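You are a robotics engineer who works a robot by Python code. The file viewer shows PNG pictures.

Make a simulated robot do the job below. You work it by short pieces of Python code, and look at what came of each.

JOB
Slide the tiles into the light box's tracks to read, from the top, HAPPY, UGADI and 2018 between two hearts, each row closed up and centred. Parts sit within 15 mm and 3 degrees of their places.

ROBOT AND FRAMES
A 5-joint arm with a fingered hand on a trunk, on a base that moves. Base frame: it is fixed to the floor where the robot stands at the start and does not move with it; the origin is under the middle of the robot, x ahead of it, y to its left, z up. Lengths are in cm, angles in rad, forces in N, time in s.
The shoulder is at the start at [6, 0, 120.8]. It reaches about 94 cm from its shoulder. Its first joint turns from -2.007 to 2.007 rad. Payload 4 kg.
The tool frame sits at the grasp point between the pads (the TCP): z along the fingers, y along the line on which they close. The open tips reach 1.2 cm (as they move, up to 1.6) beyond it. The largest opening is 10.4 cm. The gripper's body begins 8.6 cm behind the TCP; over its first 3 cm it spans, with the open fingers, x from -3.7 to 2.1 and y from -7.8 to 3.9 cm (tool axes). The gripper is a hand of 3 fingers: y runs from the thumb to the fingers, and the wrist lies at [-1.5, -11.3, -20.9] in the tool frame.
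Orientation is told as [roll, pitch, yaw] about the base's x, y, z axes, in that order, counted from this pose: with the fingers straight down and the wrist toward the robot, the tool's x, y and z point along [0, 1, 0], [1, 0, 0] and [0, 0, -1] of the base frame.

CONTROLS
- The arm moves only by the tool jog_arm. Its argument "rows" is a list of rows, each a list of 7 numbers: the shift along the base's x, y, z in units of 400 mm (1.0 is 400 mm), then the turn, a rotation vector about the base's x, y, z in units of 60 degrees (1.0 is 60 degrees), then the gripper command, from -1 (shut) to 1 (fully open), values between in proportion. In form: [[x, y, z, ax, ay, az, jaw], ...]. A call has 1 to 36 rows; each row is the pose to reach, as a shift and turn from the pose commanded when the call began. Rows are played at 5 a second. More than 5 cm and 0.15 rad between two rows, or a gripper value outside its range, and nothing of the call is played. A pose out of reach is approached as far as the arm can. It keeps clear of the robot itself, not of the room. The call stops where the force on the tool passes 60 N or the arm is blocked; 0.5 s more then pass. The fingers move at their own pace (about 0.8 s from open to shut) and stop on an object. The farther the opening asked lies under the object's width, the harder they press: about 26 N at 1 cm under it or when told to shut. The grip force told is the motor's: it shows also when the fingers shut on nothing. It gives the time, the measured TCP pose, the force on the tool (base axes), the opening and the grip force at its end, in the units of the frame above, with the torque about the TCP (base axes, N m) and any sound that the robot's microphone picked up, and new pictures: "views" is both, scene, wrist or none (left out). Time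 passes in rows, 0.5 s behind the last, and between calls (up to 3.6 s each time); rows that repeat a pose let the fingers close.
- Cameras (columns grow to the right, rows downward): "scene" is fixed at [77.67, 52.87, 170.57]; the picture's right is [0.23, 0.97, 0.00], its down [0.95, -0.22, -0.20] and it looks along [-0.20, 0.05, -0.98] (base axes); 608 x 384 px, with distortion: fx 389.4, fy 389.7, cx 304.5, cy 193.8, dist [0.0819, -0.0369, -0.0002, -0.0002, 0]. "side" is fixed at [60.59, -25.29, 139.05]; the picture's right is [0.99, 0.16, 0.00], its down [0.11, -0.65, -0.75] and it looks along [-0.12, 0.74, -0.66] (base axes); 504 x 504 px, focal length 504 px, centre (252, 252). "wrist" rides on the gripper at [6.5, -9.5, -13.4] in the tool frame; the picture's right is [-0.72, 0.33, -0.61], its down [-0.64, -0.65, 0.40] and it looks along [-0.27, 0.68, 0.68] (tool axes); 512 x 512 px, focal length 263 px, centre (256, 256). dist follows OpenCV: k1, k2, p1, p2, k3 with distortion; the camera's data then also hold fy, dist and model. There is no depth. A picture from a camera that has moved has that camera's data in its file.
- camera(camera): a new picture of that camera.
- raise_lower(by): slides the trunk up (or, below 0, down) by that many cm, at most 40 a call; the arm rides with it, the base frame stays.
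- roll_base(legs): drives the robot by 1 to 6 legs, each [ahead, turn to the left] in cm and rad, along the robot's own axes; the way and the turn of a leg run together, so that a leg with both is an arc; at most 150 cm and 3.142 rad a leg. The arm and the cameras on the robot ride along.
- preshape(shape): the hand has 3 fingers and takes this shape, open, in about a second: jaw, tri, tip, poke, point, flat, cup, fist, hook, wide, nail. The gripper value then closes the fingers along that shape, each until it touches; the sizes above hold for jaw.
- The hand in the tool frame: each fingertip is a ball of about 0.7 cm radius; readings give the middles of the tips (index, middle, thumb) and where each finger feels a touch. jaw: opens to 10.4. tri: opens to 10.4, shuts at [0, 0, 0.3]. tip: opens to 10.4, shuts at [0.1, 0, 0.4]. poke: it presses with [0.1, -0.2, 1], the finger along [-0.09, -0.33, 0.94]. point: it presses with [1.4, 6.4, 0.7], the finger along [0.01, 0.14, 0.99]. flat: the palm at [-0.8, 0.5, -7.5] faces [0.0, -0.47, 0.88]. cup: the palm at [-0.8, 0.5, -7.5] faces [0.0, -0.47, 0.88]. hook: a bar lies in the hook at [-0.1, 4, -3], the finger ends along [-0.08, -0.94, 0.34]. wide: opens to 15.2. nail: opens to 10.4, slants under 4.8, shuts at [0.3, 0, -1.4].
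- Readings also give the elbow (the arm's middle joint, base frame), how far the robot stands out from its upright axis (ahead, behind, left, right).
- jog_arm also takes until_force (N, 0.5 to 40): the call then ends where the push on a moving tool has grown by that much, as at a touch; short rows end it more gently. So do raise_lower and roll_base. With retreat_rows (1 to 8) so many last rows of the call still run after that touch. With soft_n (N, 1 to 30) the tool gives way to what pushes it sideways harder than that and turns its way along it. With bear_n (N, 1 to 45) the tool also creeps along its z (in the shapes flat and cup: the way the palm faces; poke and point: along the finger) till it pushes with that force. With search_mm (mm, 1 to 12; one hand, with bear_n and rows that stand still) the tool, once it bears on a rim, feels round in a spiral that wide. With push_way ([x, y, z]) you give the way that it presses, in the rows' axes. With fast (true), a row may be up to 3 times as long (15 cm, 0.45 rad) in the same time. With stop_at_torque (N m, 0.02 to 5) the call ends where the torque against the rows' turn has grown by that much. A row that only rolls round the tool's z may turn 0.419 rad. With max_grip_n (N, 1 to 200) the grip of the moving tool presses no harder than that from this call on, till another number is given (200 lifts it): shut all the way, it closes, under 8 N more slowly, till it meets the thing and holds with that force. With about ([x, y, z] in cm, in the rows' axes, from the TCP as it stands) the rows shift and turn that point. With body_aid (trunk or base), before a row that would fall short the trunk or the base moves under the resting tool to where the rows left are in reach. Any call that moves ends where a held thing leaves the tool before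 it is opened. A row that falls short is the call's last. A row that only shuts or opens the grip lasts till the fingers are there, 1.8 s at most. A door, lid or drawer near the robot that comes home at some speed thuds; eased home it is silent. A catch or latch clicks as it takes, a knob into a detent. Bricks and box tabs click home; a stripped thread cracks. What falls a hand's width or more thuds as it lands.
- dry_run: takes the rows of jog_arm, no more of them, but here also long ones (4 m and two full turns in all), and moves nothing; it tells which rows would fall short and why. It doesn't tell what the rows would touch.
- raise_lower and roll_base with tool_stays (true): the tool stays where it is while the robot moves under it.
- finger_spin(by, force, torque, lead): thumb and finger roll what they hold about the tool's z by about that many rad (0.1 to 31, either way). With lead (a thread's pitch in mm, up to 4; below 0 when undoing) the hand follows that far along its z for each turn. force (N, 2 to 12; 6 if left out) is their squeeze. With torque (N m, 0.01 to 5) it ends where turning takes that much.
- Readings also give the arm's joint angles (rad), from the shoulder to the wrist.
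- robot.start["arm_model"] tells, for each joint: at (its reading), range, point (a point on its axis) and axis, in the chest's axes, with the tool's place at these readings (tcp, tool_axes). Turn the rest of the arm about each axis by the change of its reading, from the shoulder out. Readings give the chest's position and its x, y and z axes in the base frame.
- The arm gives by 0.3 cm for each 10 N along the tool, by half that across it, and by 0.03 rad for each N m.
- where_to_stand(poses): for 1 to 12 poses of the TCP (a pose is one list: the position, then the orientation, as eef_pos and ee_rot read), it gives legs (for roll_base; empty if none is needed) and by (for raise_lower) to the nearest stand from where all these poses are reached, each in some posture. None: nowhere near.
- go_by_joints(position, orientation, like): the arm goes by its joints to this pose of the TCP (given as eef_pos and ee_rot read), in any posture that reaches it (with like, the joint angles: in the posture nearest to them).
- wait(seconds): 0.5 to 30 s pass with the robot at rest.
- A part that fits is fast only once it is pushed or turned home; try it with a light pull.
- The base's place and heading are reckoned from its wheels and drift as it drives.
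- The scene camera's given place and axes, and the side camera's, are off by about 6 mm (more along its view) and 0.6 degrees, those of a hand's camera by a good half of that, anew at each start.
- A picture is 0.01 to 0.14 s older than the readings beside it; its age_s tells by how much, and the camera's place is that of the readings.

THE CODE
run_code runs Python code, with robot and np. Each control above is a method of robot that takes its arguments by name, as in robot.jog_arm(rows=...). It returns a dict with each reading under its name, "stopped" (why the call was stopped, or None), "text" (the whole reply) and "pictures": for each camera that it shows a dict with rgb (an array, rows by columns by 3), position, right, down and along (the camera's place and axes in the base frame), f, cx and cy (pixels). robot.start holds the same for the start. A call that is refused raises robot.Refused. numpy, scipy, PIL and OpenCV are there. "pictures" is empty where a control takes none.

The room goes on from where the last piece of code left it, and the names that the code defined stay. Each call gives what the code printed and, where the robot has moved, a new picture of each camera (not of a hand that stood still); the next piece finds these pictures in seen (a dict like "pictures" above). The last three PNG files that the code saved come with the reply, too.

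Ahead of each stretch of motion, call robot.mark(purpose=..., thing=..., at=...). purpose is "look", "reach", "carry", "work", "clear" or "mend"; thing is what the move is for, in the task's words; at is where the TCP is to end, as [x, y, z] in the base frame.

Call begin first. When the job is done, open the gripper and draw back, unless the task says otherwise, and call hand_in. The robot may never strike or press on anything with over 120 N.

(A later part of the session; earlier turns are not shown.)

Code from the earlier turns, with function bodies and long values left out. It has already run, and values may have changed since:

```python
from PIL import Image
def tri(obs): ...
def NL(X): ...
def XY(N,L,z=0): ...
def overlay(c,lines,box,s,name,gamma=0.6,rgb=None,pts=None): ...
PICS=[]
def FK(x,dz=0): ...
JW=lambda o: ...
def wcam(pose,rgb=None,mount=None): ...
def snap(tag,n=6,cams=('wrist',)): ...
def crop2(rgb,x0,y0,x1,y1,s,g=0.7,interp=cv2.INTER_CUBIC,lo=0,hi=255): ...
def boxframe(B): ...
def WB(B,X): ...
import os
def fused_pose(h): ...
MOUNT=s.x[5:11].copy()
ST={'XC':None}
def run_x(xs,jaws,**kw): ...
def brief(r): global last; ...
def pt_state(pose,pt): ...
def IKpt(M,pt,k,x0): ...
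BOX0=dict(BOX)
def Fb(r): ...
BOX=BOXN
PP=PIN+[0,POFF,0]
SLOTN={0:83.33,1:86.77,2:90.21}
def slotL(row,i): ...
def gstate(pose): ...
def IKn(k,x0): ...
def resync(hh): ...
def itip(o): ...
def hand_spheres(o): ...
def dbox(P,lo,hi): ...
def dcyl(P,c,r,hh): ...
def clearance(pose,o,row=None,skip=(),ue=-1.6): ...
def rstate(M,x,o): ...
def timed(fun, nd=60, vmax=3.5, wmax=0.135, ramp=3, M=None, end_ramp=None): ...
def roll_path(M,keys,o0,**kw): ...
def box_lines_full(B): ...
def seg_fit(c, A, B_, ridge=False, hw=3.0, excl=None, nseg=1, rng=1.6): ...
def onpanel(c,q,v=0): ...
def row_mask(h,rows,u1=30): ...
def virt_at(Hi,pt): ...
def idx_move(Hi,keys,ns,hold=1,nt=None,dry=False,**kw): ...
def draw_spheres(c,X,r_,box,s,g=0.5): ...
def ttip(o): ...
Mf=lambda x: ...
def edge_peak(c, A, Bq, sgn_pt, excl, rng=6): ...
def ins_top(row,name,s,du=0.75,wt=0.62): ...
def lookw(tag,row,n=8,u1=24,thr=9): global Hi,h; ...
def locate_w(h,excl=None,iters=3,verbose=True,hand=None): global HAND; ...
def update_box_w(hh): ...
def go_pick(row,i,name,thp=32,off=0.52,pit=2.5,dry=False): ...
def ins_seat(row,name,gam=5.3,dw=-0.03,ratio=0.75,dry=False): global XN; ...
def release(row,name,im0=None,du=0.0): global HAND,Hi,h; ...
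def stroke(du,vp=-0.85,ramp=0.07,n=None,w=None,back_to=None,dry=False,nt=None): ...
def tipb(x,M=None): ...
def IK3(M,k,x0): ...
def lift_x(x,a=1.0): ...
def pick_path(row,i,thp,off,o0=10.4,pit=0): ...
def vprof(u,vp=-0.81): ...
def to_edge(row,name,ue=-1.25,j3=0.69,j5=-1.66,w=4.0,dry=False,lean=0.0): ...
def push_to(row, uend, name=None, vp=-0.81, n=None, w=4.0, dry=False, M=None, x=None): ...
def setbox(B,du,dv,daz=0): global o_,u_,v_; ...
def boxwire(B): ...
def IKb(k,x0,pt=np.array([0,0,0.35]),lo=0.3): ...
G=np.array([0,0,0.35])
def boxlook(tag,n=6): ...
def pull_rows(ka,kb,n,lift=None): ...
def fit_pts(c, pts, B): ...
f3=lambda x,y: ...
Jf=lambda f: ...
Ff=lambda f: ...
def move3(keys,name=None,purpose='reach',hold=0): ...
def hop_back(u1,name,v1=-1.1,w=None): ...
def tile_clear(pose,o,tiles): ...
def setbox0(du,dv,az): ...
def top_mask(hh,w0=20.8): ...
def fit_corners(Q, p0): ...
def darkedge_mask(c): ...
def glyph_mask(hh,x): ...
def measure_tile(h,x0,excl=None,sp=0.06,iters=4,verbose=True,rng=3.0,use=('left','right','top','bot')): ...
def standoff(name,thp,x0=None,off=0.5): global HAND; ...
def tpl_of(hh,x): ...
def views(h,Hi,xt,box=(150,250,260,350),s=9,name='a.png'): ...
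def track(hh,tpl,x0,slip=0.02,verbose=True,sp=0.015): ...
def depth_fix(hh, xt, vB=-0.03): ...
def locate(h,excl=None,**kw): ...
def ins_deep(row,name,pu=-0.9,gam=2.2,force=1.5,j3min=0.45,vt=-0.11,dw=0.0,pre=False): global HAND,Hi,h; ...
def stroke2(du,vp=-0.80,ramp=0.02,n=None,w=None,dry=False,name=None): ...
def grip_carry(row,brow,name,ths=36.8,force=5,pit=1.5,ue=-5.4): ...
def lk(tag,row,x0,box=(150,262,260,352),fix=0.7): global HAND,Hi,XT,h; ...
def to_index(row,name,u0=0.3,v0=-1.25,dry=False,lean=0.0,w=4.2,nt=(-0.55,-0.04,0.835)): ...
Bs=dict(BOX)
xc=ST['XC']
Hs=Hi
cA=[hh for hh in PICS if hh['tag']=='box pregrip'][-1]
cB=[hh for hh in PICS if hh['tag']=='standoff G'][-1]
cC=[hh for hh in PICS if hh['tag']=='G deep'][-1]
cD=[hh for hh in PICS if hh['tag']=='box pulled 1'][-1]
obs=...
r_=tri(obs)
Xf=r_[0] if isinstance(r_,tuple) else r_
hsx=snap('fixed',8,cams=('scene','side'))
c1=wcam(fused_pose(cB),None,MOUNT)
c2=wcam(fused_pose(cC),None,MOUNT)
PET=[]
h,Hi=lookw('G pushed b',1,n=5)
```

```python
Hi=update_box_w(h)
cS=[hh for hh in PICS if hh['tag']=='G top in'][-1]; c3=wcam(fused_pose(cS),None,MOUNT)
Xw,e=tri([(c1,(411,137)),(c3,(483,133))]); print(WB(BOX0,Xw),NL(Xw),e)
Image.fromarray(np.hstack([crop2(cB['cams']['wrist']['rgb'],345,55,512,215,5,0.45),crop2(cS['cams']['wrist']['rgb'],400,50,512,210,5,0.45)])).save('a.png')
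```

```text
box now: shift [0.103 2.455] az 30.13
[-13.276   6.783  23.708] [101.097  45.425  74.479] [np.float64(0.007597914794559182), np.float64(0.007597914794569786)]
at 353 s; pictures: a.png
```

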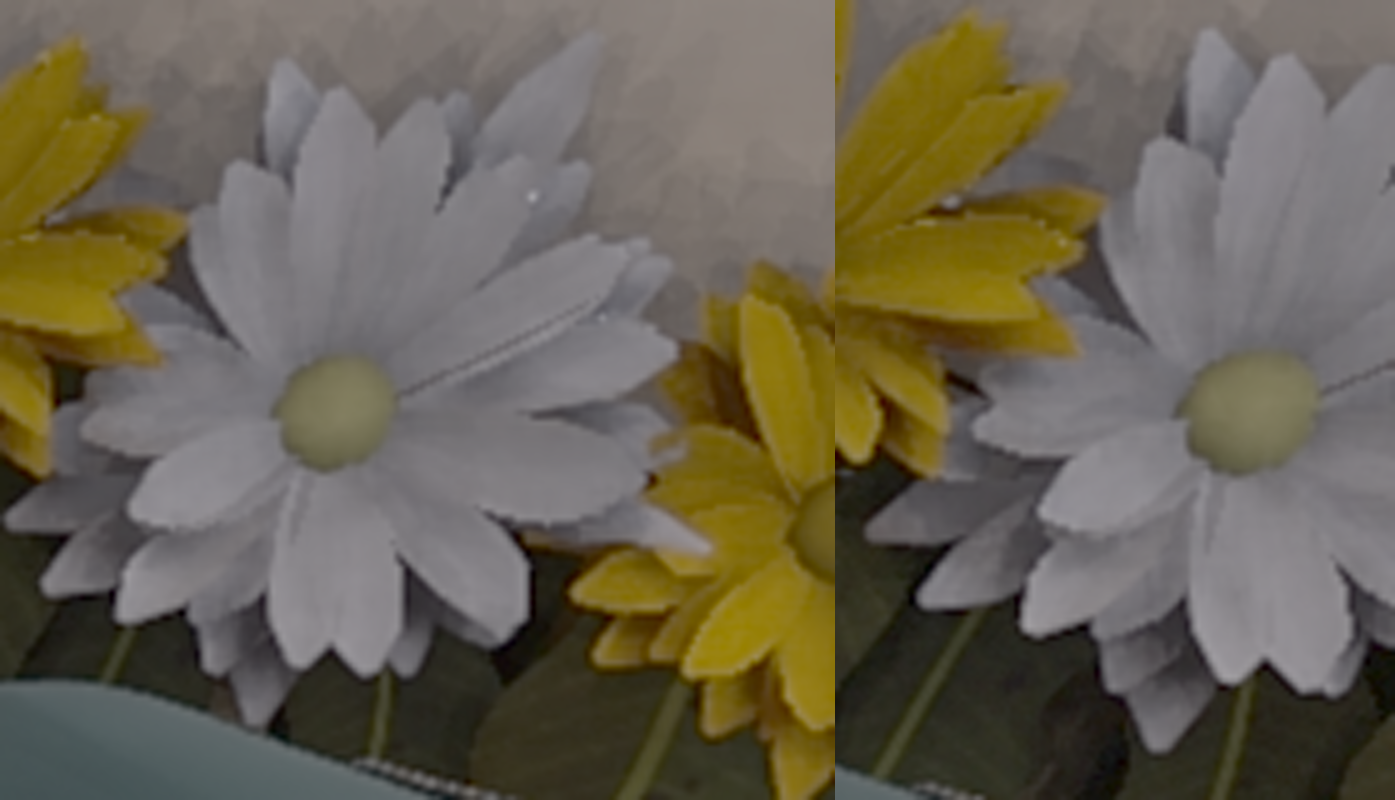

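```python
for a,b in (((300,668),(1235,712)),((368,676),(1315,692)),((255,727),(1158,752)),((120,620),(1025,634)),((130,515),(1042,515))):
    X_,e=tri([(c1,(345+a[0]/5,55+a[1]/5)),(c3,(400+(b[0]-835)/5,50+b[1]/5))]); PET.append(X_); print(WB(BOX0,X_).round(1),NL(X_).round(1),np.round(e,2))
PETB=np.array([WB(BOX0,X_) for X_ in PET]+[WB(BOX0,Xf),WB(BOX0,Xw)])
PETB=np.vstack([PETB,[(-14.8,4.0,22.4),(-16,5.3,23.3),(-17.5,5.5,21.5),(-19,4.8,21),(-21,5.5,21),(-24,6,21)]])
def clearance(pose,o,row=None,skip=(),ue=-1.6):
    p,R=pose; C,r,nm=hand_spheres(o); X=p+C@R.T; P=WB(BOX,X); P0=WB(BOX0,X); Pn=np.array([NL(x) for x in X])
    D={'table':P[:,2],'panel':dbox(P,(-0.1,-0.1,0),(30,4,22.3)),'plate':dcyl(P0,(3.7,-22.45),14.3,4.3),'ganesha':dcyl(P0,(6.5,-18),5.5,12),
       'flower':np.linalg.norm(P0[:,None]-PETB[None],axis=2).min(1)-0.2,'leaves':np.maximum(100.5-Pn[:,0],0),'board':dbox(Pn,(79,11,50),(101,41,53.6)),'btiles':dbox(Pn,(83,13.5,50),(90.5,38.6,58.7))}
    D['lips']=np.min([dbox(P,(-0.1,-0.33,7.16*k),(30,0,0.8+7.16*k)) for k in range(4)],0)
    if row is not None: D['tile']=dbox(P,(ue,-0.25,0.6+7.16*row),(0,0,7.4+7.16*row))
    out=[]
    for k,d in D.items():
        d=d-r; d=np.array([9e9 if (k,n_) in skip else v for v,n_ in zip(d,nm)]); i=int(np.argmin(d)); out.append((round(float(d[i]),2),k,nm[i]))
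    return sorted(out)
Bs=dict(BOX); xc=ST['XC']; Hs=Hi
try:
  for row,v0,az in ((1,2.5,30.2),(1,2.9,31),(2,2.9,31),(2,2.0,29),(2,1.0,27)):
    setbox0(0.1,v0,az); z0=7.16*row
    for k in ((-7.9,-1.9,7.7+z0,36.8,1.3),(-5.4,-0.7,6.75+z0,36.8,1.5),(-4.4,-0.7,6.55+z0,36.8,1.5),(-3.1,-0.1,5.9+z0,37.8,3),(-0.85,-0.15,6.1+z0,33.7,3)):
        x=IKpt(FK,PP,np.array(k),np.array([0,1.2,0.9,0.1,0.8])); print(row,v0,k[:3],x[2].round(2),[c_ for c_ in clearance(FK(x),0.0) if c_[1] not in('panel','lips')][:2])
    ST['XC']=x; Hi=FK(x)
    try: xs,os_=to_index(row,'x',dry=True)
    except AssertionError as e: print('assert')
finally:
    BOX.update(Bs); o_,u_,v_=boxframe(BOX); ST['XC']=xc; Hi=Hs
```

```text
[-13.    4.1  21.9] [98.4 45.3 72.6] [0.11 0.11]
[-13.6   4.1  22. ] [98.5 44.7 72.8] [0.02 0.02]
[-13.1   4.8  20.9] [99.2 45.3 71.7] [0.02 0.02]
[-11.2   4.8  22. ] [98.8 47.2 72.8] [0.01 0.01]
[-11.1   5.3  23. ] [99.3 47.4 73.7] [0.04 0.04]
1 2.5 (-7.9, -1.9, 14.86) 1.06 [(0.44, 'flower', 'iMCP'), (2.17, 'leaves', 'mPIP')]
1 2.5 (-5.4, -0.7, 13.91) 0.9 [(-0.07, 'flower', 'body'), (1.45, 'leaves', 'mPIP')]
1 2.5 (-4.4, -0.7, 13.71) 0.86 [(0.29, 'flower', 'body'), (1.62, 'leaves', 'mPIP')]
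1 2.5 (-3.1, -0.1, 13.06) 0.8 [(0.5, 'flower', 'body'), (1.29, 'leaves', 'mPIP')]
1 2.5 (-0.85, -0.15, 13.26) 0.6 [(1.38, 'flower', 'body'), (1.59, 'leaves', 'mPIP')]
21 rows [0.12, 0.63, 0.87, 0.96, 0.93, 0.92, 1.02, 1.18, 1.33, 1.34, 1.26, 1.17, 1.1, 1.09, 1.1, 1.06, 0.88, 0.63, 0.43, 0.32, 0.29] other (1.25, 'flower', 'body') end [-0.047  1.205  0.743  0.392 -1.716]
1 2.9 (-7.9, -1.9, 14.86) 1.03 [(-0.05, 'flower', 'iMCP'), (1.67, 'leaves', 'mPIP')]
1 2.9 (-5.4, -0.7, 13.91) 0.86 [(-0.51, 'flower', 'body'), (0.98, 'leaves', 'mPIP')]
1 2.9 (-4.4, -0.7, 13.71) 0.83 [(-0.09, 'flower', 'body'), (1.17, 'leaves', 'mPIP')]
1 2.9 (-3.1, -0.1, 13.06) 0.76 [(0.13, 'flower', 'body'), (0.86, 'leaves', 'mPIP')]
1 2.9 (-0.85, -0.15, 13.26) 0.54 [(1.06, 'flower', 'body'), (1.19, 'leaves', 'mPIP')]
21 rows [0.13, 0.63, 0.88, 0.96, 0.93, 0.92, 1.02, 1.18, 1.33, 1.34, 1.26, 1.17, 1.1, 1.09, 1.1, 1.06, 0.88, 0.63, 0.43, 0.32, 0.29] other (0.88, 'flower', 'body') end [-0.044  1.233  0.684  0.431 -1.739]
2 2.9 (-7.9, -1.9, 22.02) 1.01 [(0.51, 'flower', 'mPIP'), (1.67, 'leaves', 'mPIP')]
2 2.9 (-5.4, -0.7, 21.07) 0.85 [(0.0, 'flower', 'mPIP'), (0.98, 'leaves', 'mPIP')]
2 2.9 (-4.4, -0.7, 20.87) 0.82 [(0.54, 'flower', 'mPIP'), (1.17, 'leaves', 'mPIP')]
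2 2.9 (-3.1, -0.1, 20.22) 0.77 [(0.86, 'leaves', 'mPIP'), (0.98, 'flower', 'mPIP')]
2 2.9 (-0.85, -0.15, 20.42) 0.53 [(1.19, 'leaves', 'mPIP'), (1.71, 'flower', 'mPIP')]
21 rows [0.13, 0.63, 0.88, 0.96, 0.93, 0.92, 1.02, 1.18, 1.33, 1.34, 1.26, 1.17, 1.1, 1.09, 1.1, 1.06, 0.88, 0.63, 0.43, 0.32, 0.29] other (1.32, 'leaves', 'mPIP') end [-0.044  1.147  0.646  0.555 -1.739]
2 2.0 (-7.9, -1.9, 22.02) 1.09 [(1.21, 'flower', 'mPIP'), (2.82, 'leaves', 'mPIP')]
2 2.0 (-5.4, -0.7, 21.07) 0.94 [(0.88, 'flower', 'mPIP'), (2.04, 'leaves', 'mPIP')]
2 2.0 (-4.4, -0.7, 20.87) 0.9 [(1.29, 'flower', 'mPIP'), (2.2, 'leaves', 'mPIP')]
2 2.0 (-3.1, -0.1, 20.22) 0.85 [(1.71, 'flower', 'mPIP'), (1.84, 'leaves', 'mPIP')]
2 2.0 (-0.85, -0.15, 20.42) 0.65 [(2.09, 'leaves', 'mPIP'), (2.37, 'flower', 'mPIP')]
21 rows [0.1, 0.62, 0.87, 0.96, 0.93, 0.92, 1.01, 1.18, 1.33, 1.34, 1.26, 1.17, 1.1, 1.09, 1.1, 1.07, 0.88, 0.63, 0.43, 0.32, 0.29] other (2.14, 'flower', 'mPIP') end [-0.049  1.079  0.787  0.46  -1.682]
2 1.0 (-7.9, -1.9, 22.02) 1.16 [(2.19, 'flower', 'mPIP'), (4.07, 'leaves', 'mPIP')]
2 1.0 (-5.4, -0.7, 21.07) 1.02 [(1.88, 'flower', 'mPIP'), (3.2, 'leaves', 'mPIP')]
2 1.0 (-4.4, -0.7, 20.87) 0.98 [(2.24, 'flower', 'mPIP'), (3.32, 'leaves', 'mPIP')]
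2 1.0 (-3.1, -0.1, 20.22) 0.94 [(2.52, 'flower', 'mPIP'), (2.92, 'leaves', 'mPIP')]
2 1.0 (-0.85, -0.15, 20.42) 0.76 [(3.1, 'leaves', 'mPIP'), (3.21, 'flower', 'mPIP')]
21 rows [0.07, 0.6, 0.86, 0.96, 0.94, 0.92, 1.01, 1.18, 1.32, 1.34, 1.26, 1.17, 1.1, 1.09, 1.1, 1.07, 0.88, 0.63, 0.43, 0.32, 0.29] other (3.02, 'flower', 'mPIP') end [-0.054  1.02   0.913  0.368 -1.622]
at 353 s; pictures: none, as the robot has not moved
```

```python
for w in (5.3,6.2):
  for th in (45,50,55,60,65):
    out=[]
    for pit in (0,6,12,18):
        x,e=IKb(np.array([1.3,1.95,w,th,pit]),np.array([-0.05,1.4,0.6,0.2,0.8]),lo=0.25); out.append('p%d e%.2f j3 %.2f az %.0f'%(pit,e,x[2],pt_state(FK(x),G)[5]))
    print(w,th,out)
# how low do the leaves hang near the box's end?
c4=wcam(fused_pose([hh for hh in PICS if hh['tag']=='standoff heart2'][-1]),None,MOUNT); c5=wcam(fused_pose([hh for hh in PICS if hh['tag']=='heart2 deep'][-1]),None,MOUNT)
for a,b,c_ in (((200,116),(274,118),(190,195)),((284,174),(349,182),(257,237))):
    X_,e=tri([(c4,a),(c5,b),(c1,c_)]); print('leaf tip',WB(BOX0,X_).round(1),NL(X_).round(1),np.round(e,2))
```

```text
5.3 45 ['p0 e0.88 j3 0.25 az -19', 'p6 e0.44 j3 0.25 az -17', 'p12 e0.03 j3 0.25 az -14', 'p18 e0.00 j3 0.42 az -13']
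5.3 50 ['p0 e0.40 j3 0.25 az -21', 'p6 e0.04 j3 0.25 az -19', 'p12 e0.00 j3 0.40 az -17', 'p18 e0.00 j3 0.46 az -15']
5.3 55 ['p0 e0.00 j3 0.29 az -23', 'p6 e0.00 j3 0.41 az -21', 'p12 e0.00 j3 0.46 az -19', 'p18 e0.00 j3 0.48 az -18']
5.3 60 ['p0 e0.00 j3 0.43 az -25', 'p6 e0.00 j3 0.46 az -23', 'p12 e0.00 j3 0.47 az -22', 'p18 e0.00 j3 0.46 az -20']
5.3 65 ['p0 e0.00 j3 0.47 az -26', 'p6 e0.00 j3 0.47 az -24', 'p12 e0.00 j3 0.45 az -23', 'p18 e0.00 j3 0.39 az -23']
6.2 45 ['p0 e0.74 j3 0.25 az -19', 'p6 e0.29 j3 0.25 az -16', 'p12 e0.00 j3 0.36 az -14', 'p18 e0.00 j3 0.47 az -13']
6.2 50 ['p0 e0.24 j3 0.25 az -21', 'p6 e0.00 j3 0.35 az -19', 'p12 e0.00 j3 0.46 az -17', 'p18 e0.00 j3 0.51 az -15']
6.2 55 ['p0 e0.00 j3 0.38 az -23', 'p6 e0.00 j3 0.47 az -21', 'p12 e0.00 j3 0.51 az -19', 'p18 e0.00 j3 0.53 az -18']
6.2 60 ['p0 e0.00 j3 0.48 az -25', 'p6 e0.00 j3 0.51 az -23', 'p12 e0.00 j3 0.53 az -22', 'p18 e0.00 j3 0.52 az -20']
6.2 65 ['p0 e0.00 j3 0.52 az -26', 'p6 e0.00 j3 0.52 az -24', 'p12 e0.00 j3 0.51 az -23', 'p18 e0.00 j3 0.47 az -23']
leaf tip [ 1.4 11.9 15.2] [104.   60.7  66. ] [0.07 0.04 0.03]
leaf tip [-5.1 10.9 12.1] [104.   54.1  62.9] [0.07 0.1  0.03]
at 353 s; pictures: none, as the robot has not moved
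```

```python
xg,e=IKb(np.array([1.35,1.9,5.9,48,13]),np.array([-0.05,1.4,0.6,0.2,0.8]),lo=0.25); print(xg,e,pt_state(FK(xg),G))
xp,e=IKb(np.array([-1.4,1.7,6.3,48,12]),xg,lo=0.25)
M=FK; xc=ST['XC']; pre=[lift_x(xc,0.7)]; OG=6.8
kg=rstate(M,xg,OG); kp=rstate(M,xp,OG)
try:
    ST['XC']=pre[-1]; k0=rstate(M,ST['XC'],10.4); Jf=lambda f:k0[4]+(kp[4]-k0[4])*f; Ff=lambda f:k0[3]+(kp[3]-k0[3])*f
    keys=[(3.4,-2.4,10.8,Ff(.05),Jf(.03),10.2),(-1.8,-2.5,10.2,Ff(.25),Jf(.25),8.5),(-4.0,0.5,9.0,Ff(.55),Jf(.55),7.2),(-4.0,4.0,8.0,Ff(.9),Jf(.86),OG),kp,kg]
    xs,os_=roll_path(M,keys,10.4,ramp=2,end_ramp=8)
finally: ST['XC']=xc
xs=pre+xs; os_=[10.4]+os_; print(len(xs))
for x,o_r in zip(xs,os_): p,R=M(x); print(WB(BOX,p+R@itip(o_r)).round(1),WB(BOX,p+R@ttip(o_r)).round(1),round(o_r,1),x.round(2),[c_ for c_ in clearance(M(x),o_r) if c_[1]!='leaves'][:3])
```

```text
[-0.007  1.587  0.433 -0.053  0.902] 4.363056140331274e-14 [  1.35   1.9    5.9   48.    13.   -15.57]
26
[ 4.7 -1.8 10.9] [-6.1 -1.5 15.8] 10.4 [-0.09  1.2   0.85  0.15 -1.68] [(0.95, 'panel', 'itip'), (1.98, 'lips', 'mPIP'), (4.96, 'ganesha', 'body')]
[ 4.1 -2.1 10.8] [-6.8 -2.  15.5] 10.3 [-0.09  1.18  0.9   0.11 -1.65] [(1.28, 'panel', 'itip'), (2.32, 'lips', 'mPIP'), (4.95, 'ganesha', 'body')]
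[ 2.8 -2.4 10.8] [-8.3 -2.9 14.6] 10.1 [-0.08  1.14  0.99  0.05 -1.56] [(1.57, 'panel', 'itip'), (2.6, 'lips', 'mPIP'), (5.32, 'ganesha', 'body')]
[ 1.3 -2.5 10.6] [-9.6 -3.8 13.3] 9.6 [-0.06  1.12  1.06 -0.   -1.43] [(1.62, 'panel', 'itip'), (2.62, 'lips', 'mPIP'), (5.95, 'ganesha', 'body')]
[-0.  -2.5 10.5] [-10.5  -4.6  12. ] 9.2 [-0.05  1.1   1.1  -0.04 -1.29] [(1.64, 'panel', 'itip'), (2.58, 'lips', 'itip'), (6.62, 'ganesha', 'body')]
[-1.1 -2.5 10.3] [-11.1  -5.3  10.9] 8.8 [-0.04  1.09  1.14 -0.08 -1.16] [(1.83, 'panel', 'itip'), (2.62, 'lips', 'itip'), (7.29, 'ganesha', 'body')]
[-1.8 -2.5 10.2] [-11.3  -6.    9.8] 8.5 [-0.03  1.09  1.16 -0.11 -1.03] [(2.21, 'panel', 'itip'), (2.81, 'lips', 'itip'), (6.68, 'btiles', 'ttip')]
[-2.4 -2.3 10. ] [-11.2  -6.4   8.8] 8.2 [-0.02  1.09  1.17 -0.13 -0.89] [(2.45, 'panel', 'itip'), (2.92, 'lips', 'itip'), (6.42, 'btiles', 'ttip')]
[-3.  -1.8  9.8] [-11.   -6.6   7.9] 7.9 [-0.01  1.1   1.16 -0.15 -0.76] [(2.59, 'panel', 'itip'), (2.97, 'lips', 'itip'), (6.41, 'board', 'ttip')]
[-3.4 -1.2  9.6] [-10.6  -6.5   7.1] 7.7 [-0.    1.12  1.14 -0.16 -0.62] [(2.74, 'panel', 'itip'), (3.04, 'lips', 'itip'), (6.14, 'board', 'ttip')]
[-3.7 -0.6  9.4] [-10.   -6.3   6.4] 7.5 [ 0.01  1.14  1.12 -0.17 -0.49] [(2.92, 'panel', 'itip'), (3.16, 'lips', 'itip'), (5.79, 'table', 'ttip')]
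[-4.   0.1  9.1] [-9.3 -6.1  5.8] 7.3 [ 0.01  1.17  1.09 -0.17 -0.35] [(3.04, 'panel', 'iDIP'), (3.28, 'lips', 'itip'), (5.21, 'table', 'ttip')]
[-4.   0.7  8.9] [-8.5 -5.9  5.4] 7.2 [ 0.02  1.19  1.06 -0.18 -0.22] [(3.12, 'panel', 'iDIP'), (3.33, 'lips', 'itip'), (4.73, 'table', 'ttip')]
[-4.   1.2  8.8] [-7.5 -5.6  5. ] 7.1 [ 0.02  1.21  1.03 -0.19 -0.08] [(3.15, 'panel', 'itip'), (3.42, 'lips', 'itip'), (4.38, 'table', 'ttip')]
[-4.   1.8  8.6] [-6.6 -5.3  4.8] 7.0 [ 0.02  1.24  1.   -0.2   0.06] [(3.15, 'panel', 'itip'), (3.61, 'lips', 'itip'), (4.15, 'table', 'ttip')]
[-4.   2.4  8.5] [-5.6 -4.9  4.7] 6.9 [ 0.03  1.26  0.97 -0.2   0.2 ] [(3.15, 'panel', 'itip'), (3.88, 'lips', 'itip'), (4.03, 'table', 'ttip')]
[-4.   3.1  8.3] [-4.7 -4.4  4.7] 6.8 [ 0.03  1.29  0.93 -0.21  0.33] [(3.15, 'panel', 'itip'), (4.02, 'table', 'ttip'), (4.22, 'lips', 'itip')]
[-4.   3.7  8.1] [-3.8 -3.9  4.7] 6.8 [ 0.03  1.32  0.89 -0.21  0.47] [(3.15, 'panel', 'itip'), (4.08, 'table', 'ttip'), (4.6, 'lips', 'itip')]
[-4.   4.2  7.9] [-3.  -3.4  4.9] 6.8 [ 0.03  1.35  0.85 -0.2   0.6 ] [(3.13, 'panel', 'itip'), (4.11, 'lips', 'ttip'), (4.21, 'table', 'ttip')]
[-3.8  4.7  7.7] [-2.2 -3.   5.1] 6.8 [ 0.03  1.38  0.81 -0.19  0.72] [(2.94, 'panel', 'ttip'), (3.27, 'lips', 'ttip'), (4.4, 'table', 'ttip')]
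[-3.4  5.1  7.5] [-1.4 -2.6  5.3] 6.8 [ 0.03  1.41  0.76 -0.18  0.81] [(2.19, 'panel', 'ttip'), (2.52, 'lips', 'ttip'), (4.59, 'table', 'ttip')]
[-3.   5.4  7.3] [-0.5 -2.3  5.4] 6.8 [ 0.02  1.44  0.71 -0.16  0.89] [(1.57, 'panel', 'ttip'), (1.92, 'lips', 'ttip'), (4.72, 'table', 'ttip')]
[-1.7  5.7  7. ] [ 0.7 -2.   5.2] 6.8 [ 0.01  1.5   0.6  -0.13  0.91] [(1.23, 'panel', 'ttip'), (1.82, 'lips', 'ttip'), (4.48, 'table', 'ttip')]
[-0.6  5.8  6.9] [ 1.7 -2.   5. ] 6.8 [ 0.    1.54  0.52 -0.09  0.91] [(1.08, 'panel', 'itip'), (1.91, 'lips', 'ttip'), (4.32, 'table', 'ttip')]
[0.  5.8 6.9] [ 2.3 -2.   4.9] 6.8 [-0.    1.57  0.46 -0.06  0.9 ] [(0.74, 'panel', 'iDIP'), (1.54, 'lips', 'mDIP'), (4.24, 'table', 'ttip')]
[0.3 5.8 6.9] [ 2.5 -2.   4.9] 6.8 [-0.01  1.59  0.43 -0.05  0.9 ] [(0.59, 'panel', 'iDIP'), (1.37, 'lips', 'mDIP'), (4.21, 'table', 'ttip')]
at 353 s; pictures: none, as the robot has not moved
```

```python
robot.mark(purpose='mend',thing='light box',at=[float(v) for v in FK(xs[-1])[0]])
run_x(xs,[JW(o_r) for o_r in os_],max_grip_n=5)
def boxlook(tag,n=6,box=(60,120,400,420)):
    hh=snap(tag,n,cams=('wrist',)); pf=fused_pose(hh); c=wcam(pf,hh['w']['rgb'],MOUNT); hh['c']=c
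    print('G',pt_state(pf,G),'F',Fb(last)); 
    for t in (last.get('touch') or []):
        if t is not None: print(' touch',WB(BOX,pf[0]+pf[1]@np.array(t)))
    overlay(c,box_lines_full(BOX)+boxwire(BOX),box,3,'a.png'); return hh
hg=boxlook('box pregrip 2')
```

```text
t 358.6 stop None F [0.0, -0.3, 0.1] T [-0.03, -0.01, 0.0] open 6.92 0.0 tips [[-0.04, 4.07, 0.45], [-0.95, -0.45, -4.72], [-0.04, -4.32, 0.33]] {}
G [  1.293   2.027   5.897  47.49   13.09  -15.335] F [-0.259 -0.151  0.1  ]
at 359 s; pictures: scene, wrist, side, a.png
```

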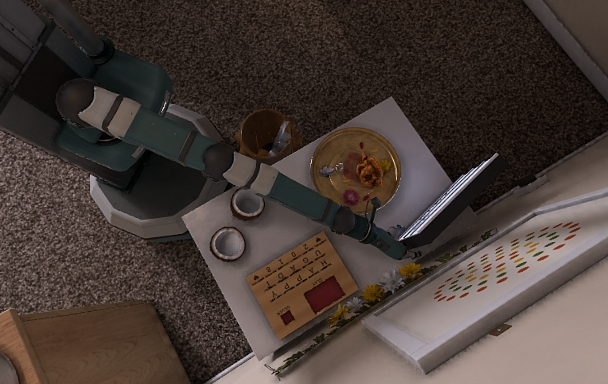

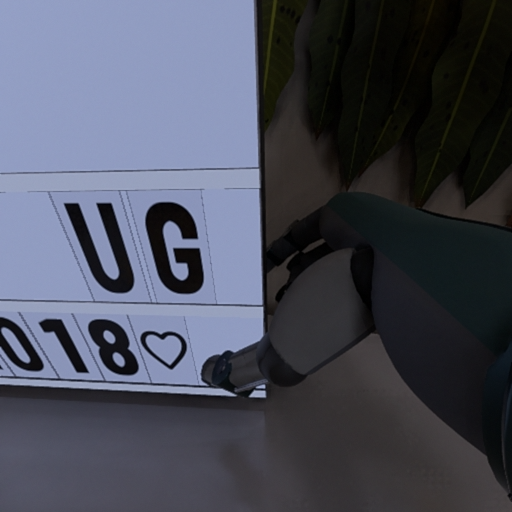

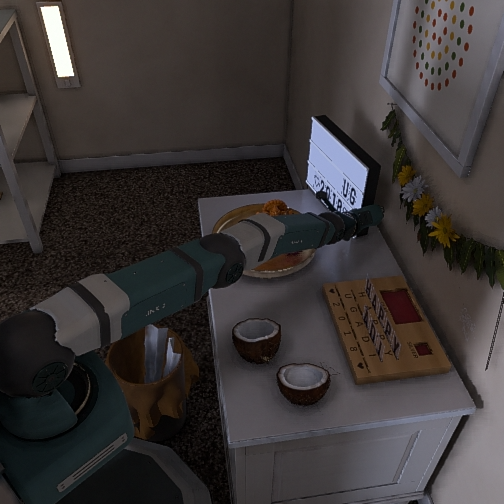

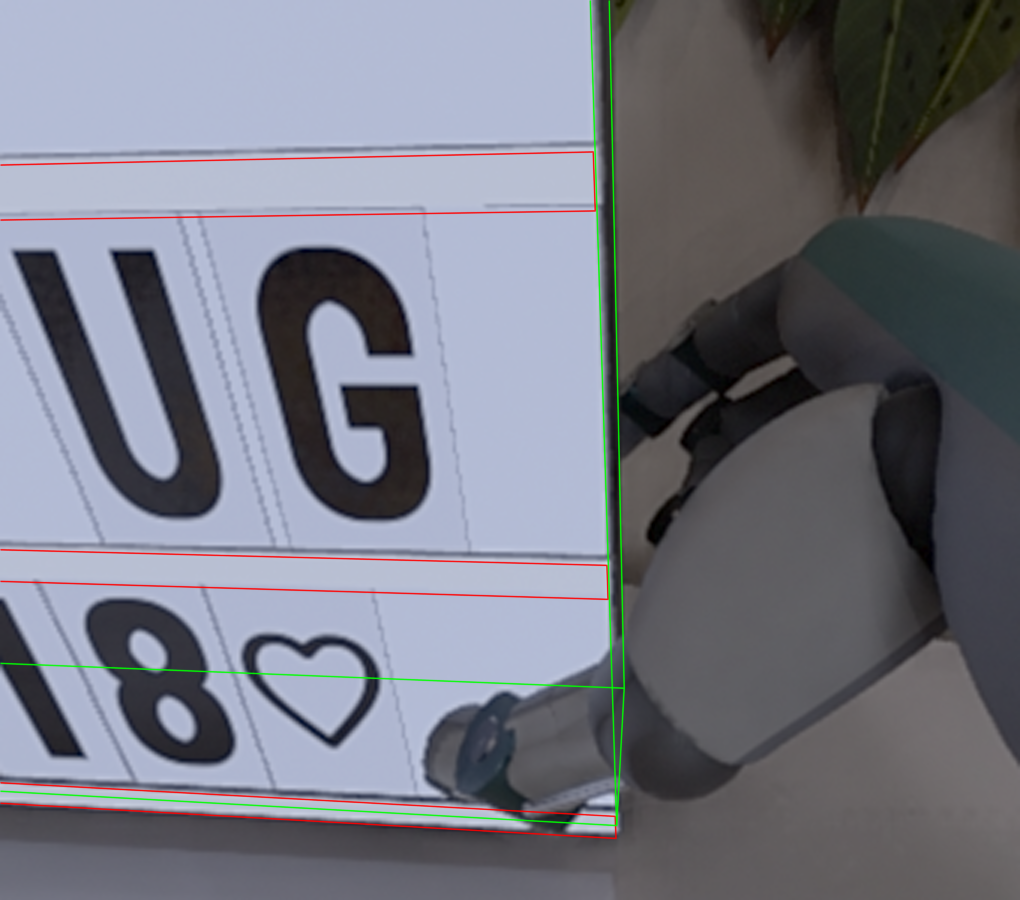

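```python
run_x([ST['XC']]*4,[JW(5.2),JW(4.2),JW(2.8),JW(2.5)],max_grip_n=5)
if last.get('touch') and last['touch'][0] is not None and last['touch'][2] is not None:
    ka=pt_state(FK(ST['XC']),G)[:5]; kb=ka+[-0.1,-1.75,0.02,0,0]; xs=pull_rows(ka,kb,7)
    run_x(xs+xs[-1:]*3,[JW(2.5)]*7+[JW(3.8),JW(4.9),JW(6.0)],max_grip_n=5)
    B_g=dict(BOX); setbox(B_g,-0.1,-1.7,-3.3)
    hg=boxlook('box drawn forward'); print(WB(BOX0,o_),np.degrees(BOX['az']))
```

```text
t 360.7 stop None F [0.1, -0.6, 0.5] T [0.0, 0.09, 0.0] open 3.8 4.5 tips [[-0.02, 2.49, 0.42], [-0.94, -0.35, -5.39], [-0.05, -2.8, 0.27]] {'mean force': [-0.1, 0.12, 0.15], 'touch': [[0.04, 2.05, 0.17], None, [0.02, -2.33, 0.56]]}
t 363.6 stop None F [0.3, -0.2, -0.3] T [0.04, 0.0, 0.01] open 5.93 0.1 tips [[-0.01, 3.71, 0.42], [-0.91, -0.42, -4.84], [0.15, -3.8, 0.29]] {'mean force': [0.07, 0.04, 0.06]}
G [  1.42    1.886   5.873  47.653  12.996 -11.82 ] F [0.004 0.081 0.06 ]
[-0.11   0.765  0.   ] 26.831879707806145
at 364 s; pictures: scene, wrist, side, a.png
```

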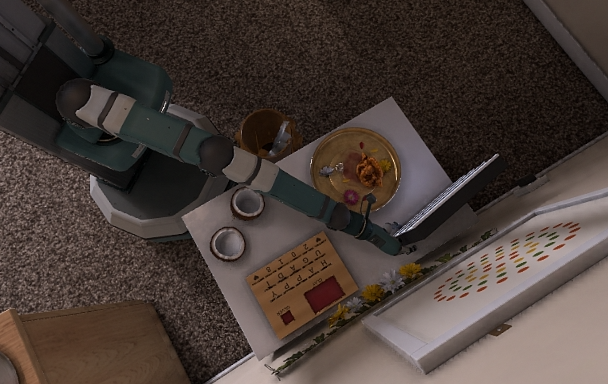

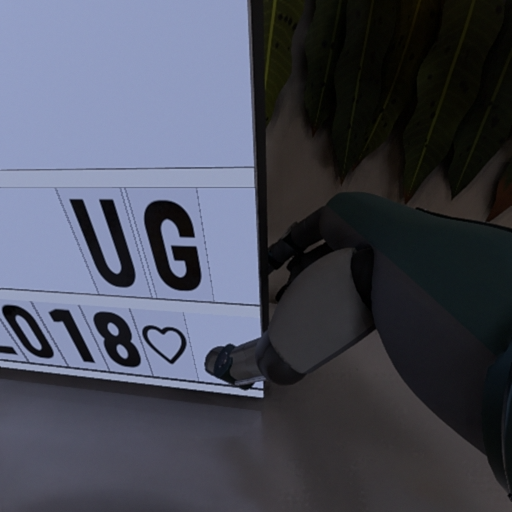

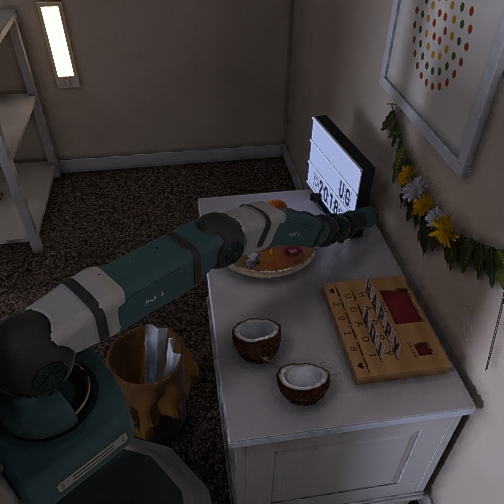

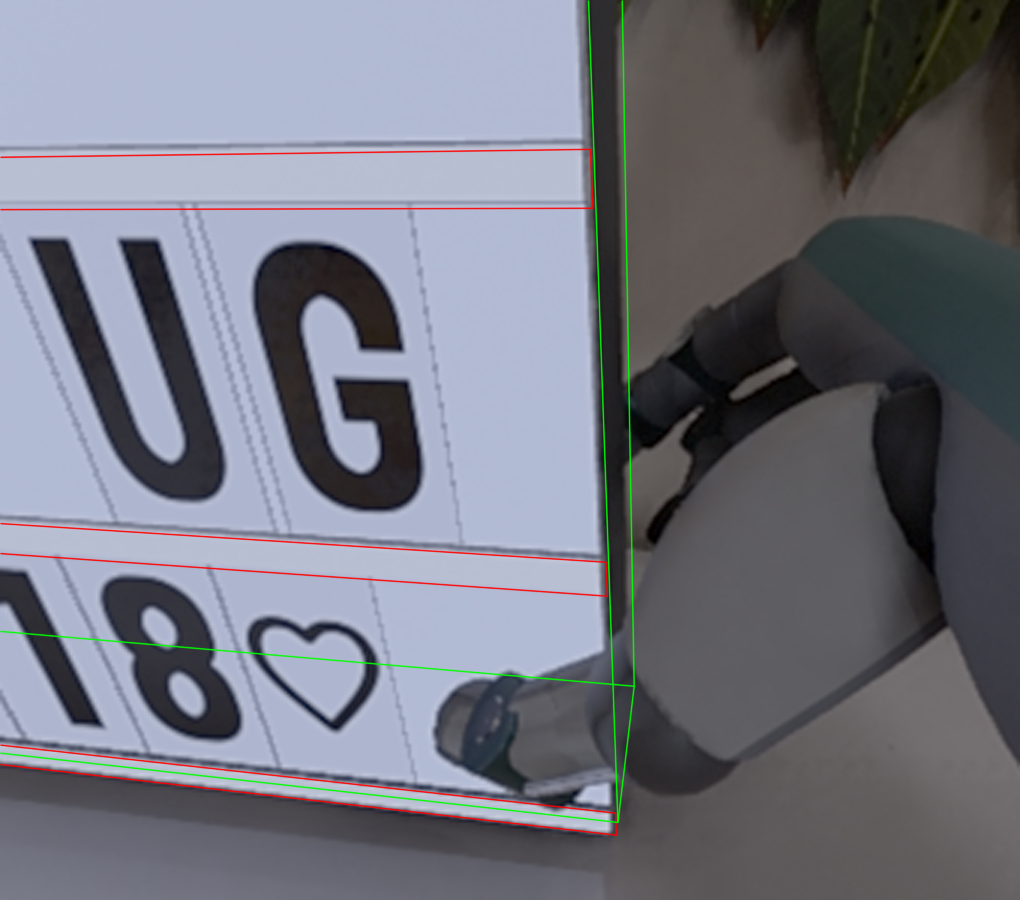

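```python
import inspect
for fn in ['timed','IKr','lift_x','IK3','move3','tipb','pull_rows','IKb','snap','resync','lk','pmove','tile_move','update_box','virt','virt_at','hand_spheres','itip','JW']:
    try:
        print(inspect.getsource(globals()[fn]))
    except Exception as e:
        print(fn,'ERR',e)
print(ST['XC'],ST['d'],BOX, rstate(FK,ST['XC'],6.0), pt_state(FK(ST['XC']),G))
print(last['text'])
```

```text
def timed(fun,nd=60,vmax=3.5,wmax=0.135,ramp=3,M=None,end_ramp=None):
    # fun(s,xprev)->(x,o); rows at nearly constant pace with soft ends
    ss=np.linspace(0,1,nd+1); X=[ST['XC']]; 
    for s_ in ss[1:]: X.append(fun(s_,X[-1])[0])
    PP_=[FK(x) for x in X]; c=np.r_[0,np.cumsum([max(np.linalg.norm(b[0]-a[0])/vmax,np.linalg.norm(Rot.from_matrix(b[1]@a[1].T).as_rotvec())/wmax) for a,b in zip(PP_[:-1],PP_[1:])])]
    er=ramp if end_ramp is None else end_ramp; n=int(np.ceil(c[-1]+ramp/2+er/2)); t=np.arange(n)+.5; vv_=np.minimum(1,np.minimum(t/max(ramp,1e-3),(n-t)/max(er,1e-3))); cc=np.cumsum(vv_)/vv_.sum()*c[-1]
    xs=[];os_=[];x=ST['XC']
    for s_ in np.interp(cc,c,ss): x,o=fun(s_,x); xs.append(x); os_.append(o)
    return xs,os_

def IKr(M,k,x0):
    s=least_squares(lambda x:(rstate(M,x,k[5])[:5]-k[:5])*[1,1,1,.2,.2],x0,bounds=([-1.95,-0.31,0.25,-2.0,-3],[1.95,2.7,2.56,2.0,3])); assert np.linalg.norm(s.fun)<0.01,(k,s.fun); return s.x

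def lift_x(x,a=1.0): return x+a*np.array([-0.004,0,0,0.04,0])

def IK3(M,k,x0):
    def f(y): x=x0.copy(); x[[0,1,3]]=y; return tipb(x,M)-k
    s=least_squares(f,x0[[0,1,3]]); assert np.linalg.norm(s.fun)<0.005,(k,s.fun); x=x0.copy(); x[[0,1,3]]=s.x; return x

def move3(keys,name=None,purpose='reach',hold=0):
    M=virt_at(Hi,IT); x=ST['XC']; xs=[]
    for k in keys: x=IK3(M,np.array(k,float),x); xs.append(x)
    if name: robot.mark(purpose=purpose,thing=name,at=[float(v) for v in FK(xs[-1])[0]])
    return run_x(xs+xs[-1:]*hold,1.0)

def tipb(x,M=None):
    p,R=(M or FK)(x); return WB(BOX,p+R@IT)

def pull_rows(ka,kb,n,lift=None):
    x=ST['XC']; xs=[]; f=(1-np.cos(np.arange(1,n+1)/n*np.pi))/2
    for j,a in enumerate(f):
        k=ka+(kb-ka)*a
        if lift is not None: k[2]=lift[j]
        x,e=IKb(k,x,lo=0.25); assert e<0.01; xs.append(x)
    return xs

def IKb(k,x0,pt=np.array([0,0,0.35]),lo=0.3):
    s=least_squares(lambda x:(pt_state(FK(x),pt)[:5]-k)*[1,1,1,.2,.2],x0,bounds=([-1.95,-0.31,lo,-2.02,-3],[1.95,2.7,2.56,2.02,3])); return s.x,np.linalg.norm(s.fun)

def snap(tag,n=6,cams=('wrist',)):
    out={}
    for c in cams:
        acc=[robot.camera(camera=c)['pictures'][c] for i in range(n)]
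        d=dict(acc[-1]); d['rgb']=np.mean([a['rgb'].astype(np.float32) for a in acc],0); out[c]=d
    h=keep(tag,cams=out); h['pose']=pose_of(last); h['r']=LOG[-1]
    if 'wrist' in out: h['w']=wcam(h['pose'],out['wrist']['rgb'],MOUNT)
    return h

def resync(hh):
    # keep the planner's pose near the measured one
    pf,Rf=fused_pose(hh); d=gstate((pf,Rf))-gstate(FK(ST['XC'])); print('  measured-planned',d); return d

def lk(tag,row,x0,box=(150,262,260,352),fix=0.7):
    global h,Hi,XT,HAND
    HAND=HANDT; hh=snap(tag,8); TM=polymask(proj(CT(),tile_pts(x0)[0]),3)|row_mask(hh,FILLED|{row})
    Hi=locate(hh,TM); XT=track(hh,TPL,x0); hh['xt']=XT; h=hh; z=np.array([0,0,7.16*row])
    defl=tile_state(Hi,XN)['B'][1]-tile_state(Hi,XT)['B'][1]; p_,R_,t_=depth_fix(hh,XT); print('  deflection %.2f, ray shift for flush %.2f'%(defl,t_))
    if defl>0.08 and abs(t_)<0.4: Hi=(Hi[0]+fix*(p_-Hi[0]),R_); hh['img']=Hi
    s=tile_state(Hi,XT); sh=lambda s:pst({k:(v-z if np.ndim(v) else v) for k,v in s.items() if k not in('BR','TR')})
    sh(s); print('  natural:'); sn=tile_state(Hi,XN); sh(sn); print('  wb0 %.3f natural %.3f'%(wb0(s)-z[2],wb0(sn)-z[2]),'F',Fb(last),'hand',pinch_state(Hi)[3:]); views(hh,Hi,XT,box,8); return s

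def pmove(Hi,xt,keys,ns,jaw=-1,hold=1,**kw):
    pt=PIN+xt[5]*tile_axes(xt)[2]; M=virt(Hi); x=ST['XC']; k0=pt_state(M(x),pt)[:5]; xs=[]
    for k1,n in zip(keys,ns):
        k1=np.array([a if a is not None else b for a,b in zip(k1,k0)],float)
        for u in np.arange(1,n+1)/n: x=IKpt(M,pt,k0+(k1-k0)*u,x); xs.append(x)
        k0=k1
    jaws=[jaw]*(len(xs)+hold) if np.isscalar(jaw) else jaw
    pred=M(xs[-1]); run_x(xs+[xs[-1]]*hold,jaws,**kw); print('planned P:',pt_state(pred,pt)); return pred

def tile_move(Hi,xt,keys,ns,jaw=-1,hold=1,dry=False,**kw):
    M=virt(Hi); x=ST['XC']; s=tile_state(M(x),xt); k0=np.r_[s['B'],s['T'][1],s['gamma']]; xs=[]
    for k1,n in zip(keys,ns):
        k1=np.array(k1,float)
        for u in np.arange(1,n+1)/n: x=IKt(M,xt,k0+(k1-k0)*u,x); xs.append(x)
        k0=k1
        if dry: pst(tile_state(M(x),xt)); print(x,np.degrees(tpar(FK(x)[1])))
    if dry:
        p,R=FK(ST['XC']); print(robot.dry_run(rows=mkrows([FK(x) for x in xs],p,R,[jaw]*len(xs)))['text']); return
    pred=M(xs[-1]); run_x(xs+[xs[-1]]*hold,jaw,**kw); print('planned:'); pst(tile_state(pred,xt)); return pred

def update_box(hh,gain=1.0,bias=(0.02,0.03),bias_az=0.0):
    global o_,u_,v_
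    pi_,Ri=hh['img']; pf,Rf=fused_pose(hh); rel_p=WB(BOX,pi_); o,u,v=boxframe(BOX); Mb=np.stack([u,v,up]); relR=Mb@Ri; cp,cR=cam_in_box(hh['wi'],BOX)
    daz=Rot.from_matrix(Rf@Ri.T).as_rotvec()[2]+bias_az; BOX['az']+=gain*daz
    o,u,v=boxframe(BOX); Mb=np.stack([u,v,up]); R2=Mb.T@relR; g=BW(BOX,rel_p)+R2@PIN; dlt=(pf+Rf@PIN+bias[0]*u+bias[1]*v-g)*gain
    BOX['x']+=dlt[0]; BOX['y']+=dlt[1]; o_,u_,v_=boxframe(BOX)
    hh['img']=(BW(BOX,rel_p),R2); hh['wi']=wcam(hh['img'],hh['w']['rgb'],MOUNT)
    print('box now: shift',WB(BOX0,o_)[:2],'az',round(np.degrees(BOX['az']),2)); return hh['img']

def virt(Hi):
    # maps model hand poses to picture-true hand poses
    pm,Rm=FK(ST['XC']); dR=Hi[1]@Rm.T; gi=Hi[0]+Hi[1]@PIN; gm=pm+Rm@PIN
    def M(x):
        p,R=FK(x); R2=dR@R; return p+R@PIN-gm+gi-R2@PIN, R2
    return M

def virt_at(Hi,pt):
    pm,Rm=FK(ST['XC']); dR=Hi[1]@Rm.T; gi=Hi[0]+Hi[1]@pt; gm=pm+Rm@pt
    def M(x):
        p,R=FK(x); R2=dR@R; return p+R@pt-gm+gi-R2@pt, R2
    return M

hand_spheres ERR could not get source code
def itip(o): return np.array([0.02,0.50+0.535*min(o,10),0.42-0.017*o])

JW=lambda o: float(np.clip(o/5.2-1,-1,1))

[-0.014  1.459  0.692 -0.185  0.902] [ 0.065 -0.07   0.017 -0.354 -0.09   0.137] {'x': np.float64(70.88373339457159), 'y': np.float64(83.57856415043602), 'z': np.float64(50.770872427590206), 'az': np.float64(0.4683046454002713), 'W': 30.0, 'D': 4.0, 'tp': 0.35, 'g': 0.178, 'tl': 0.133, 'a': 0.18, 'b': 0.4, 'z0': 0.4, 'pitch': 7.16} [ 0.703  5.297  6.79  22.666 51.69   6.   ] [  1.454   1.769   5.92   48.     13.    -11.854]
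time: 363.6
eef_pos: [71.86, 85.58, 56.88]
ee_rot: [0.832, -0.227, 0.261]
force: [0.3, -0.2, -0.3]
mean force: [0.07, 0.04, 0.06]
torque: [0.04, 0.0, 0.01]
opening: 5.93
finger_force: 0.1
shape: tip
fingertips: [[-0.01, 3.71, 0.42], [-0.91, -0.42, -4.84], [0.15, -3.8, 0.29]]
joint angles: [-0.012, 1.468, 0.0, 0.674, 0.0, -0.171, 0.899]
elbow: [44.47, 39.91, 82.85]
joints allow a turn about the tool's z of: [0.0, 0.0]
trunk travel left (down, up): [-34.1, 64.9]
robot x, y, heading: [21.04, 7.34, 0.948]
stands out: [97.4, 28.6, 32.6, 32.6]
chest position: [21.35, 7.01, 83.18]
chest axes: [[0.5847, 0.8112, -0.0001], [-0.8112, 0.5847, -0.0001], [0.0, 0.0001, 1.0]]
at 364 s; pictures: none, as the robot has not moved
```

```python
setbox0(0.0,0.77,26.83)
def pick_from_box(row,i,thp=32,off=0.48,pit=2.5):
    dlt=ST['d']; N=SLOTN[row]; L=slotL(row,i)-1.70+off; g=np.array([N,L,57.35,thp,pit])-dlt[:5]; x=np.array([0.3,1.3,0.9,0.1,0.8]); out=[]
    for k in (g+[0.3*(92-N)*0.25,3.5,4.8,-3,0],g+[0,0.15,2.9,0,0],g+[0,0.04,1.4,0,0],g): x=IKn(k,x); out.append(rstate(FK,x,1.6))
    k0=pt_state(FK(ST['XC']),G)[:5]; keys=[]; x=ST['XC']
    for dk,o in (((-1.6,-0.1,0.5,-1,-1),6.0),((-4.0,-0.4,1.6,-3,-3),5.6),((-8.0,-1.8,4.0,-8,-6),3.5)):
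        x,e=IKb(k0+dk,x); assert e<0.01; keys.append(rstate(FK,x,o))
    print(np.array(keys+out))
    return roll_path(FK,keys+out,6.0,vmax=3.0,ramp=3,end_ramp=7)
xs,os_=pick_from_box(1,2)
for x,o in zip(xs,os_): print(x,round(o,1),gstate(FK(x))[:5],clearance(FK(x),o)[:3])
print(clearance(FK(ST['XC']),6.0)[:3])
```

```text
[[ -1.049   5.197   7.227  24.06   51.572   6.   ]
 [ -3.452   4.707   8.159  26.852  51.305   5.6  ]
 [ -7.184   2.258  10.214  32.272  48.983   3.5  ]
 [-28.538  -9.348  11.406  41.932  41.164   1.6  ]
 [-31.894 -10.305   9.502  40.303  44.503   1.6  ]
 [-32.005 -10.323   8.002  40.303  44.503   1.6  ]
 [-32.045 -10.329   6.602  40.303  44.503   1.6  ]]
[-0.009  1.442  0.72  -0.189  0.902] 6.0 [94.855 58.952 56.851 47.74  12.739] [(0.53, 'panel', 'itip'), (1.32, 'leaves', 'itip'), (1.68, 'lips', 'ttip')]
[ 0.004  1.39   0.799 -0.194  0.9  ] 6.0 [94.958 57.595 57.304 46.841 11.84 ] [(0.91, 'panel', 'itip'), (1.21, 'leaves', 'itip'), (1.38, 'lips', 'ttip')]
[ 0.025  1.308  0.907 -0.177  0.896] 5.6 [95.021 55.424 58.303 45.026 10.024] [(1.33, 'leaves', 'itip'), (1.7, 'lips', 'ttip'), (1.86, 'panel', 'ttip')]
[ 0.046  1.212  1.015 -0.129  0.875] 4.3 [94.744 53.055 59.888 42.051  8.043] [(1.97, 'leaves', 'iPIP'), (3.7, 'flower', 'body'), (3.83, 'lips', 'ttip')]
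[ 0.067  1.126  1.131 -0.114  0.849] 3.4 [94.011 50.48  60.814 39.428  6.735] [(2.74, 'leaves', 'mPIP'), (3.64, 'flower', 'iMCP'), (6.44, 'panel', 'ttip')]
[ 0.089  1.053  1.247 -0.124  0.827] 2.9 [93.093 47.777 61.155 37.453  5.863] [(3.66, 'leaves', 'mPIP'), (4.64, 'flower', 'iMCP'), (6.96, 'btiles', 'mDIP')]
[ 0.113  0.988  1.351 -0.134  0.805] 2.6 [92.143 45.076 61.428 35.636  5.1  ] [(4.63, 'leaves', 'mPIP'), (5.14, 'btiles', 'mDIP'), (5.31, 'flower', 'iMCP')]
[ 0.137  0.929  1.447 -0.145  0.784] 2.3 [91.186 42.373 61.647 33.991  4.429] [(3.99, 'btiles', 'ttip'), (5.6, 'leaves', 'mPIP'), (6.31, 'flower', 'iMCP')]
[ 0.164  0.875  1.535 -0.156  0.764] 2.1 [90.243 39.663 61.821 32.537  3.844] [(2.47, 'btiles', 'ttip'), (6.58, 'leaves', 'mPIP'), (7.37, 'board', 'ttip')]
[ 0.192  0.826  1.617 -0.17   0.747] 1.9 [89.338 36.938 61.954 31.298  3.351] [(2.43, 'btiles', 'ttip'), (7.52, 'leaves', 'mPIP'), (7.53, 'board', 'ttip')]
[ 0.223  0.782  1.693 -0.187  0.733] 1.7 [88.494 34.193 62.05  30.313  2.962] [(2.54, 'btiles', 'ttip'), (7.64, 'board', 'ttip'), (8.43, 'leaves', 'mPIP')]
[ 0.256  0.743  1.764 -0.209  0.723] 1.6 [87.743 31.423 62.11  29.635  2.697] [(2.61, 'btiles', 'ttip'), (7.71, 'board', 'ttip'), (9.26, 'leaves', 'mPIP')]
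[ 0.29   0.712  1.825 -0.234  0.719] 1.6 [87.17  28.82  62.133 29.359  2.592] [(2.64, 'btiles', 'ttip'), (7.74, 'board', 'ttip'), (9.94, 'leaves', 'iPIP')]
[ 0.321  0.702  1.875 -0.286  0.741] 1.6 [86.854 26.664 61.669 30.533  2.609] [(2.17, 'btiles', 'ttip'), (7.27, 'board', 'ttip'), (10.1, 'table', 'ttip')]
[ 0.343  0.719  1.907 -0.351  0.774] 1.6 [86.714 25.219 60.577 32.223  2.594] [(1.08, 'btiles', 'ttip'), (6.18, 'board', 'ttip'), (9.01, 'table', 'ttip')]
[ 0.346  0.752  1.903 -0.381  0.777] 1.6 [86.705 24.985 59.168 32.354  2.59 ] [(-0.33, 'btiles', 'ttip'), (4.77, 'board', 'ttip'), (7.6, 'table', 'ttip')]
[ 0.347  0.777  1.897 -0.4    0.777] 1.6 [86.705 24.944 58.152 32.354  2.59 ] [(-0.78, 'btiles', 'ttip'), (3.75, 'board', 'ttip'), (6.58, 'table', 'ttip')]
[ 0.347  0.792  1.893 -0.411  0.777] 1.6 [86.705 24.928 57.538 32.354  2.59 ] [(-0.78, 'btiles', 'ttip'), (3.14, 'board', 'ttip'), (5.97, 'table', 'ttip')]
[ 0.347  0.797  1.891 -0.415  0.777] 1.6 [86.705 24.926 57.333 32.354  2.59 ] [(-0.86, 'btiles', 'mPIP'), (2.93, 'board', 'ttip'), (5.76, 'table', 'ttip')]
[(0.22, 'panel', 'iDIP'), (1.38, 'leaves', 'itip'), (1.44, 'lips', 'mDIP')]
at 364 s; pictures: none, as the robot has not moved
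```

```python
def arrive_pick(row,i,name):
    hh=snap('at '+name,4); ST['d']=0.5*ST['d']+0.5*resync(hh); print('  pinch',gstate(fused_pose(hh)))
    c=wcam(fused_pose(hh),hh['w']['rgb'],MOUNT); Lc=slotL(row,i); N=SLOTN[row]
    ol=[(np.array([XY(N,Lc+1.7,53.6),XY(N,Lc+1.7,58.65),XY(N,Lc-1.7,58.65),XY(N,Lc-1.7,53.6)]),(0,255,0))]
    overlay(c,ol,(170,240,320,380),6,'tmp_.png',0.5); a=np.array(Image.open('tmp_.png')); os.remove('tmp_.png'); Image.fromarray(np.hstack([crop2(c['rgb'],170,240,320,380,6,0.5),a])).save('a.png')
    return hh
robot.mark(purpose='reach',thing='tile A',at=[float(v) for v in FK(xs[-1])[0]])
run_x(xs,[JW(o) for o in os_],max_grip_n=5)
hp=arrive_pick(1,2,'tile A')
```

```text
t 367.7 stop None F [0.0, 0.0, 0.7] T [0.03, 0.02, -0.05] open 1.63 0.0 tips [[-0.02, 1.51, 0.36], [-1.0, -0.38, -4.7], [-0.08, -1.63, 0.28]] {}
  measured-planned [ 0.098 -0.085  0.069 -0.451 -0.089  0.282]
  pinch [ 86.804  24.841  57.402  31.903   2.501 -17.489]
at 368 s; pictures: scene, wrist, side, a.png
```

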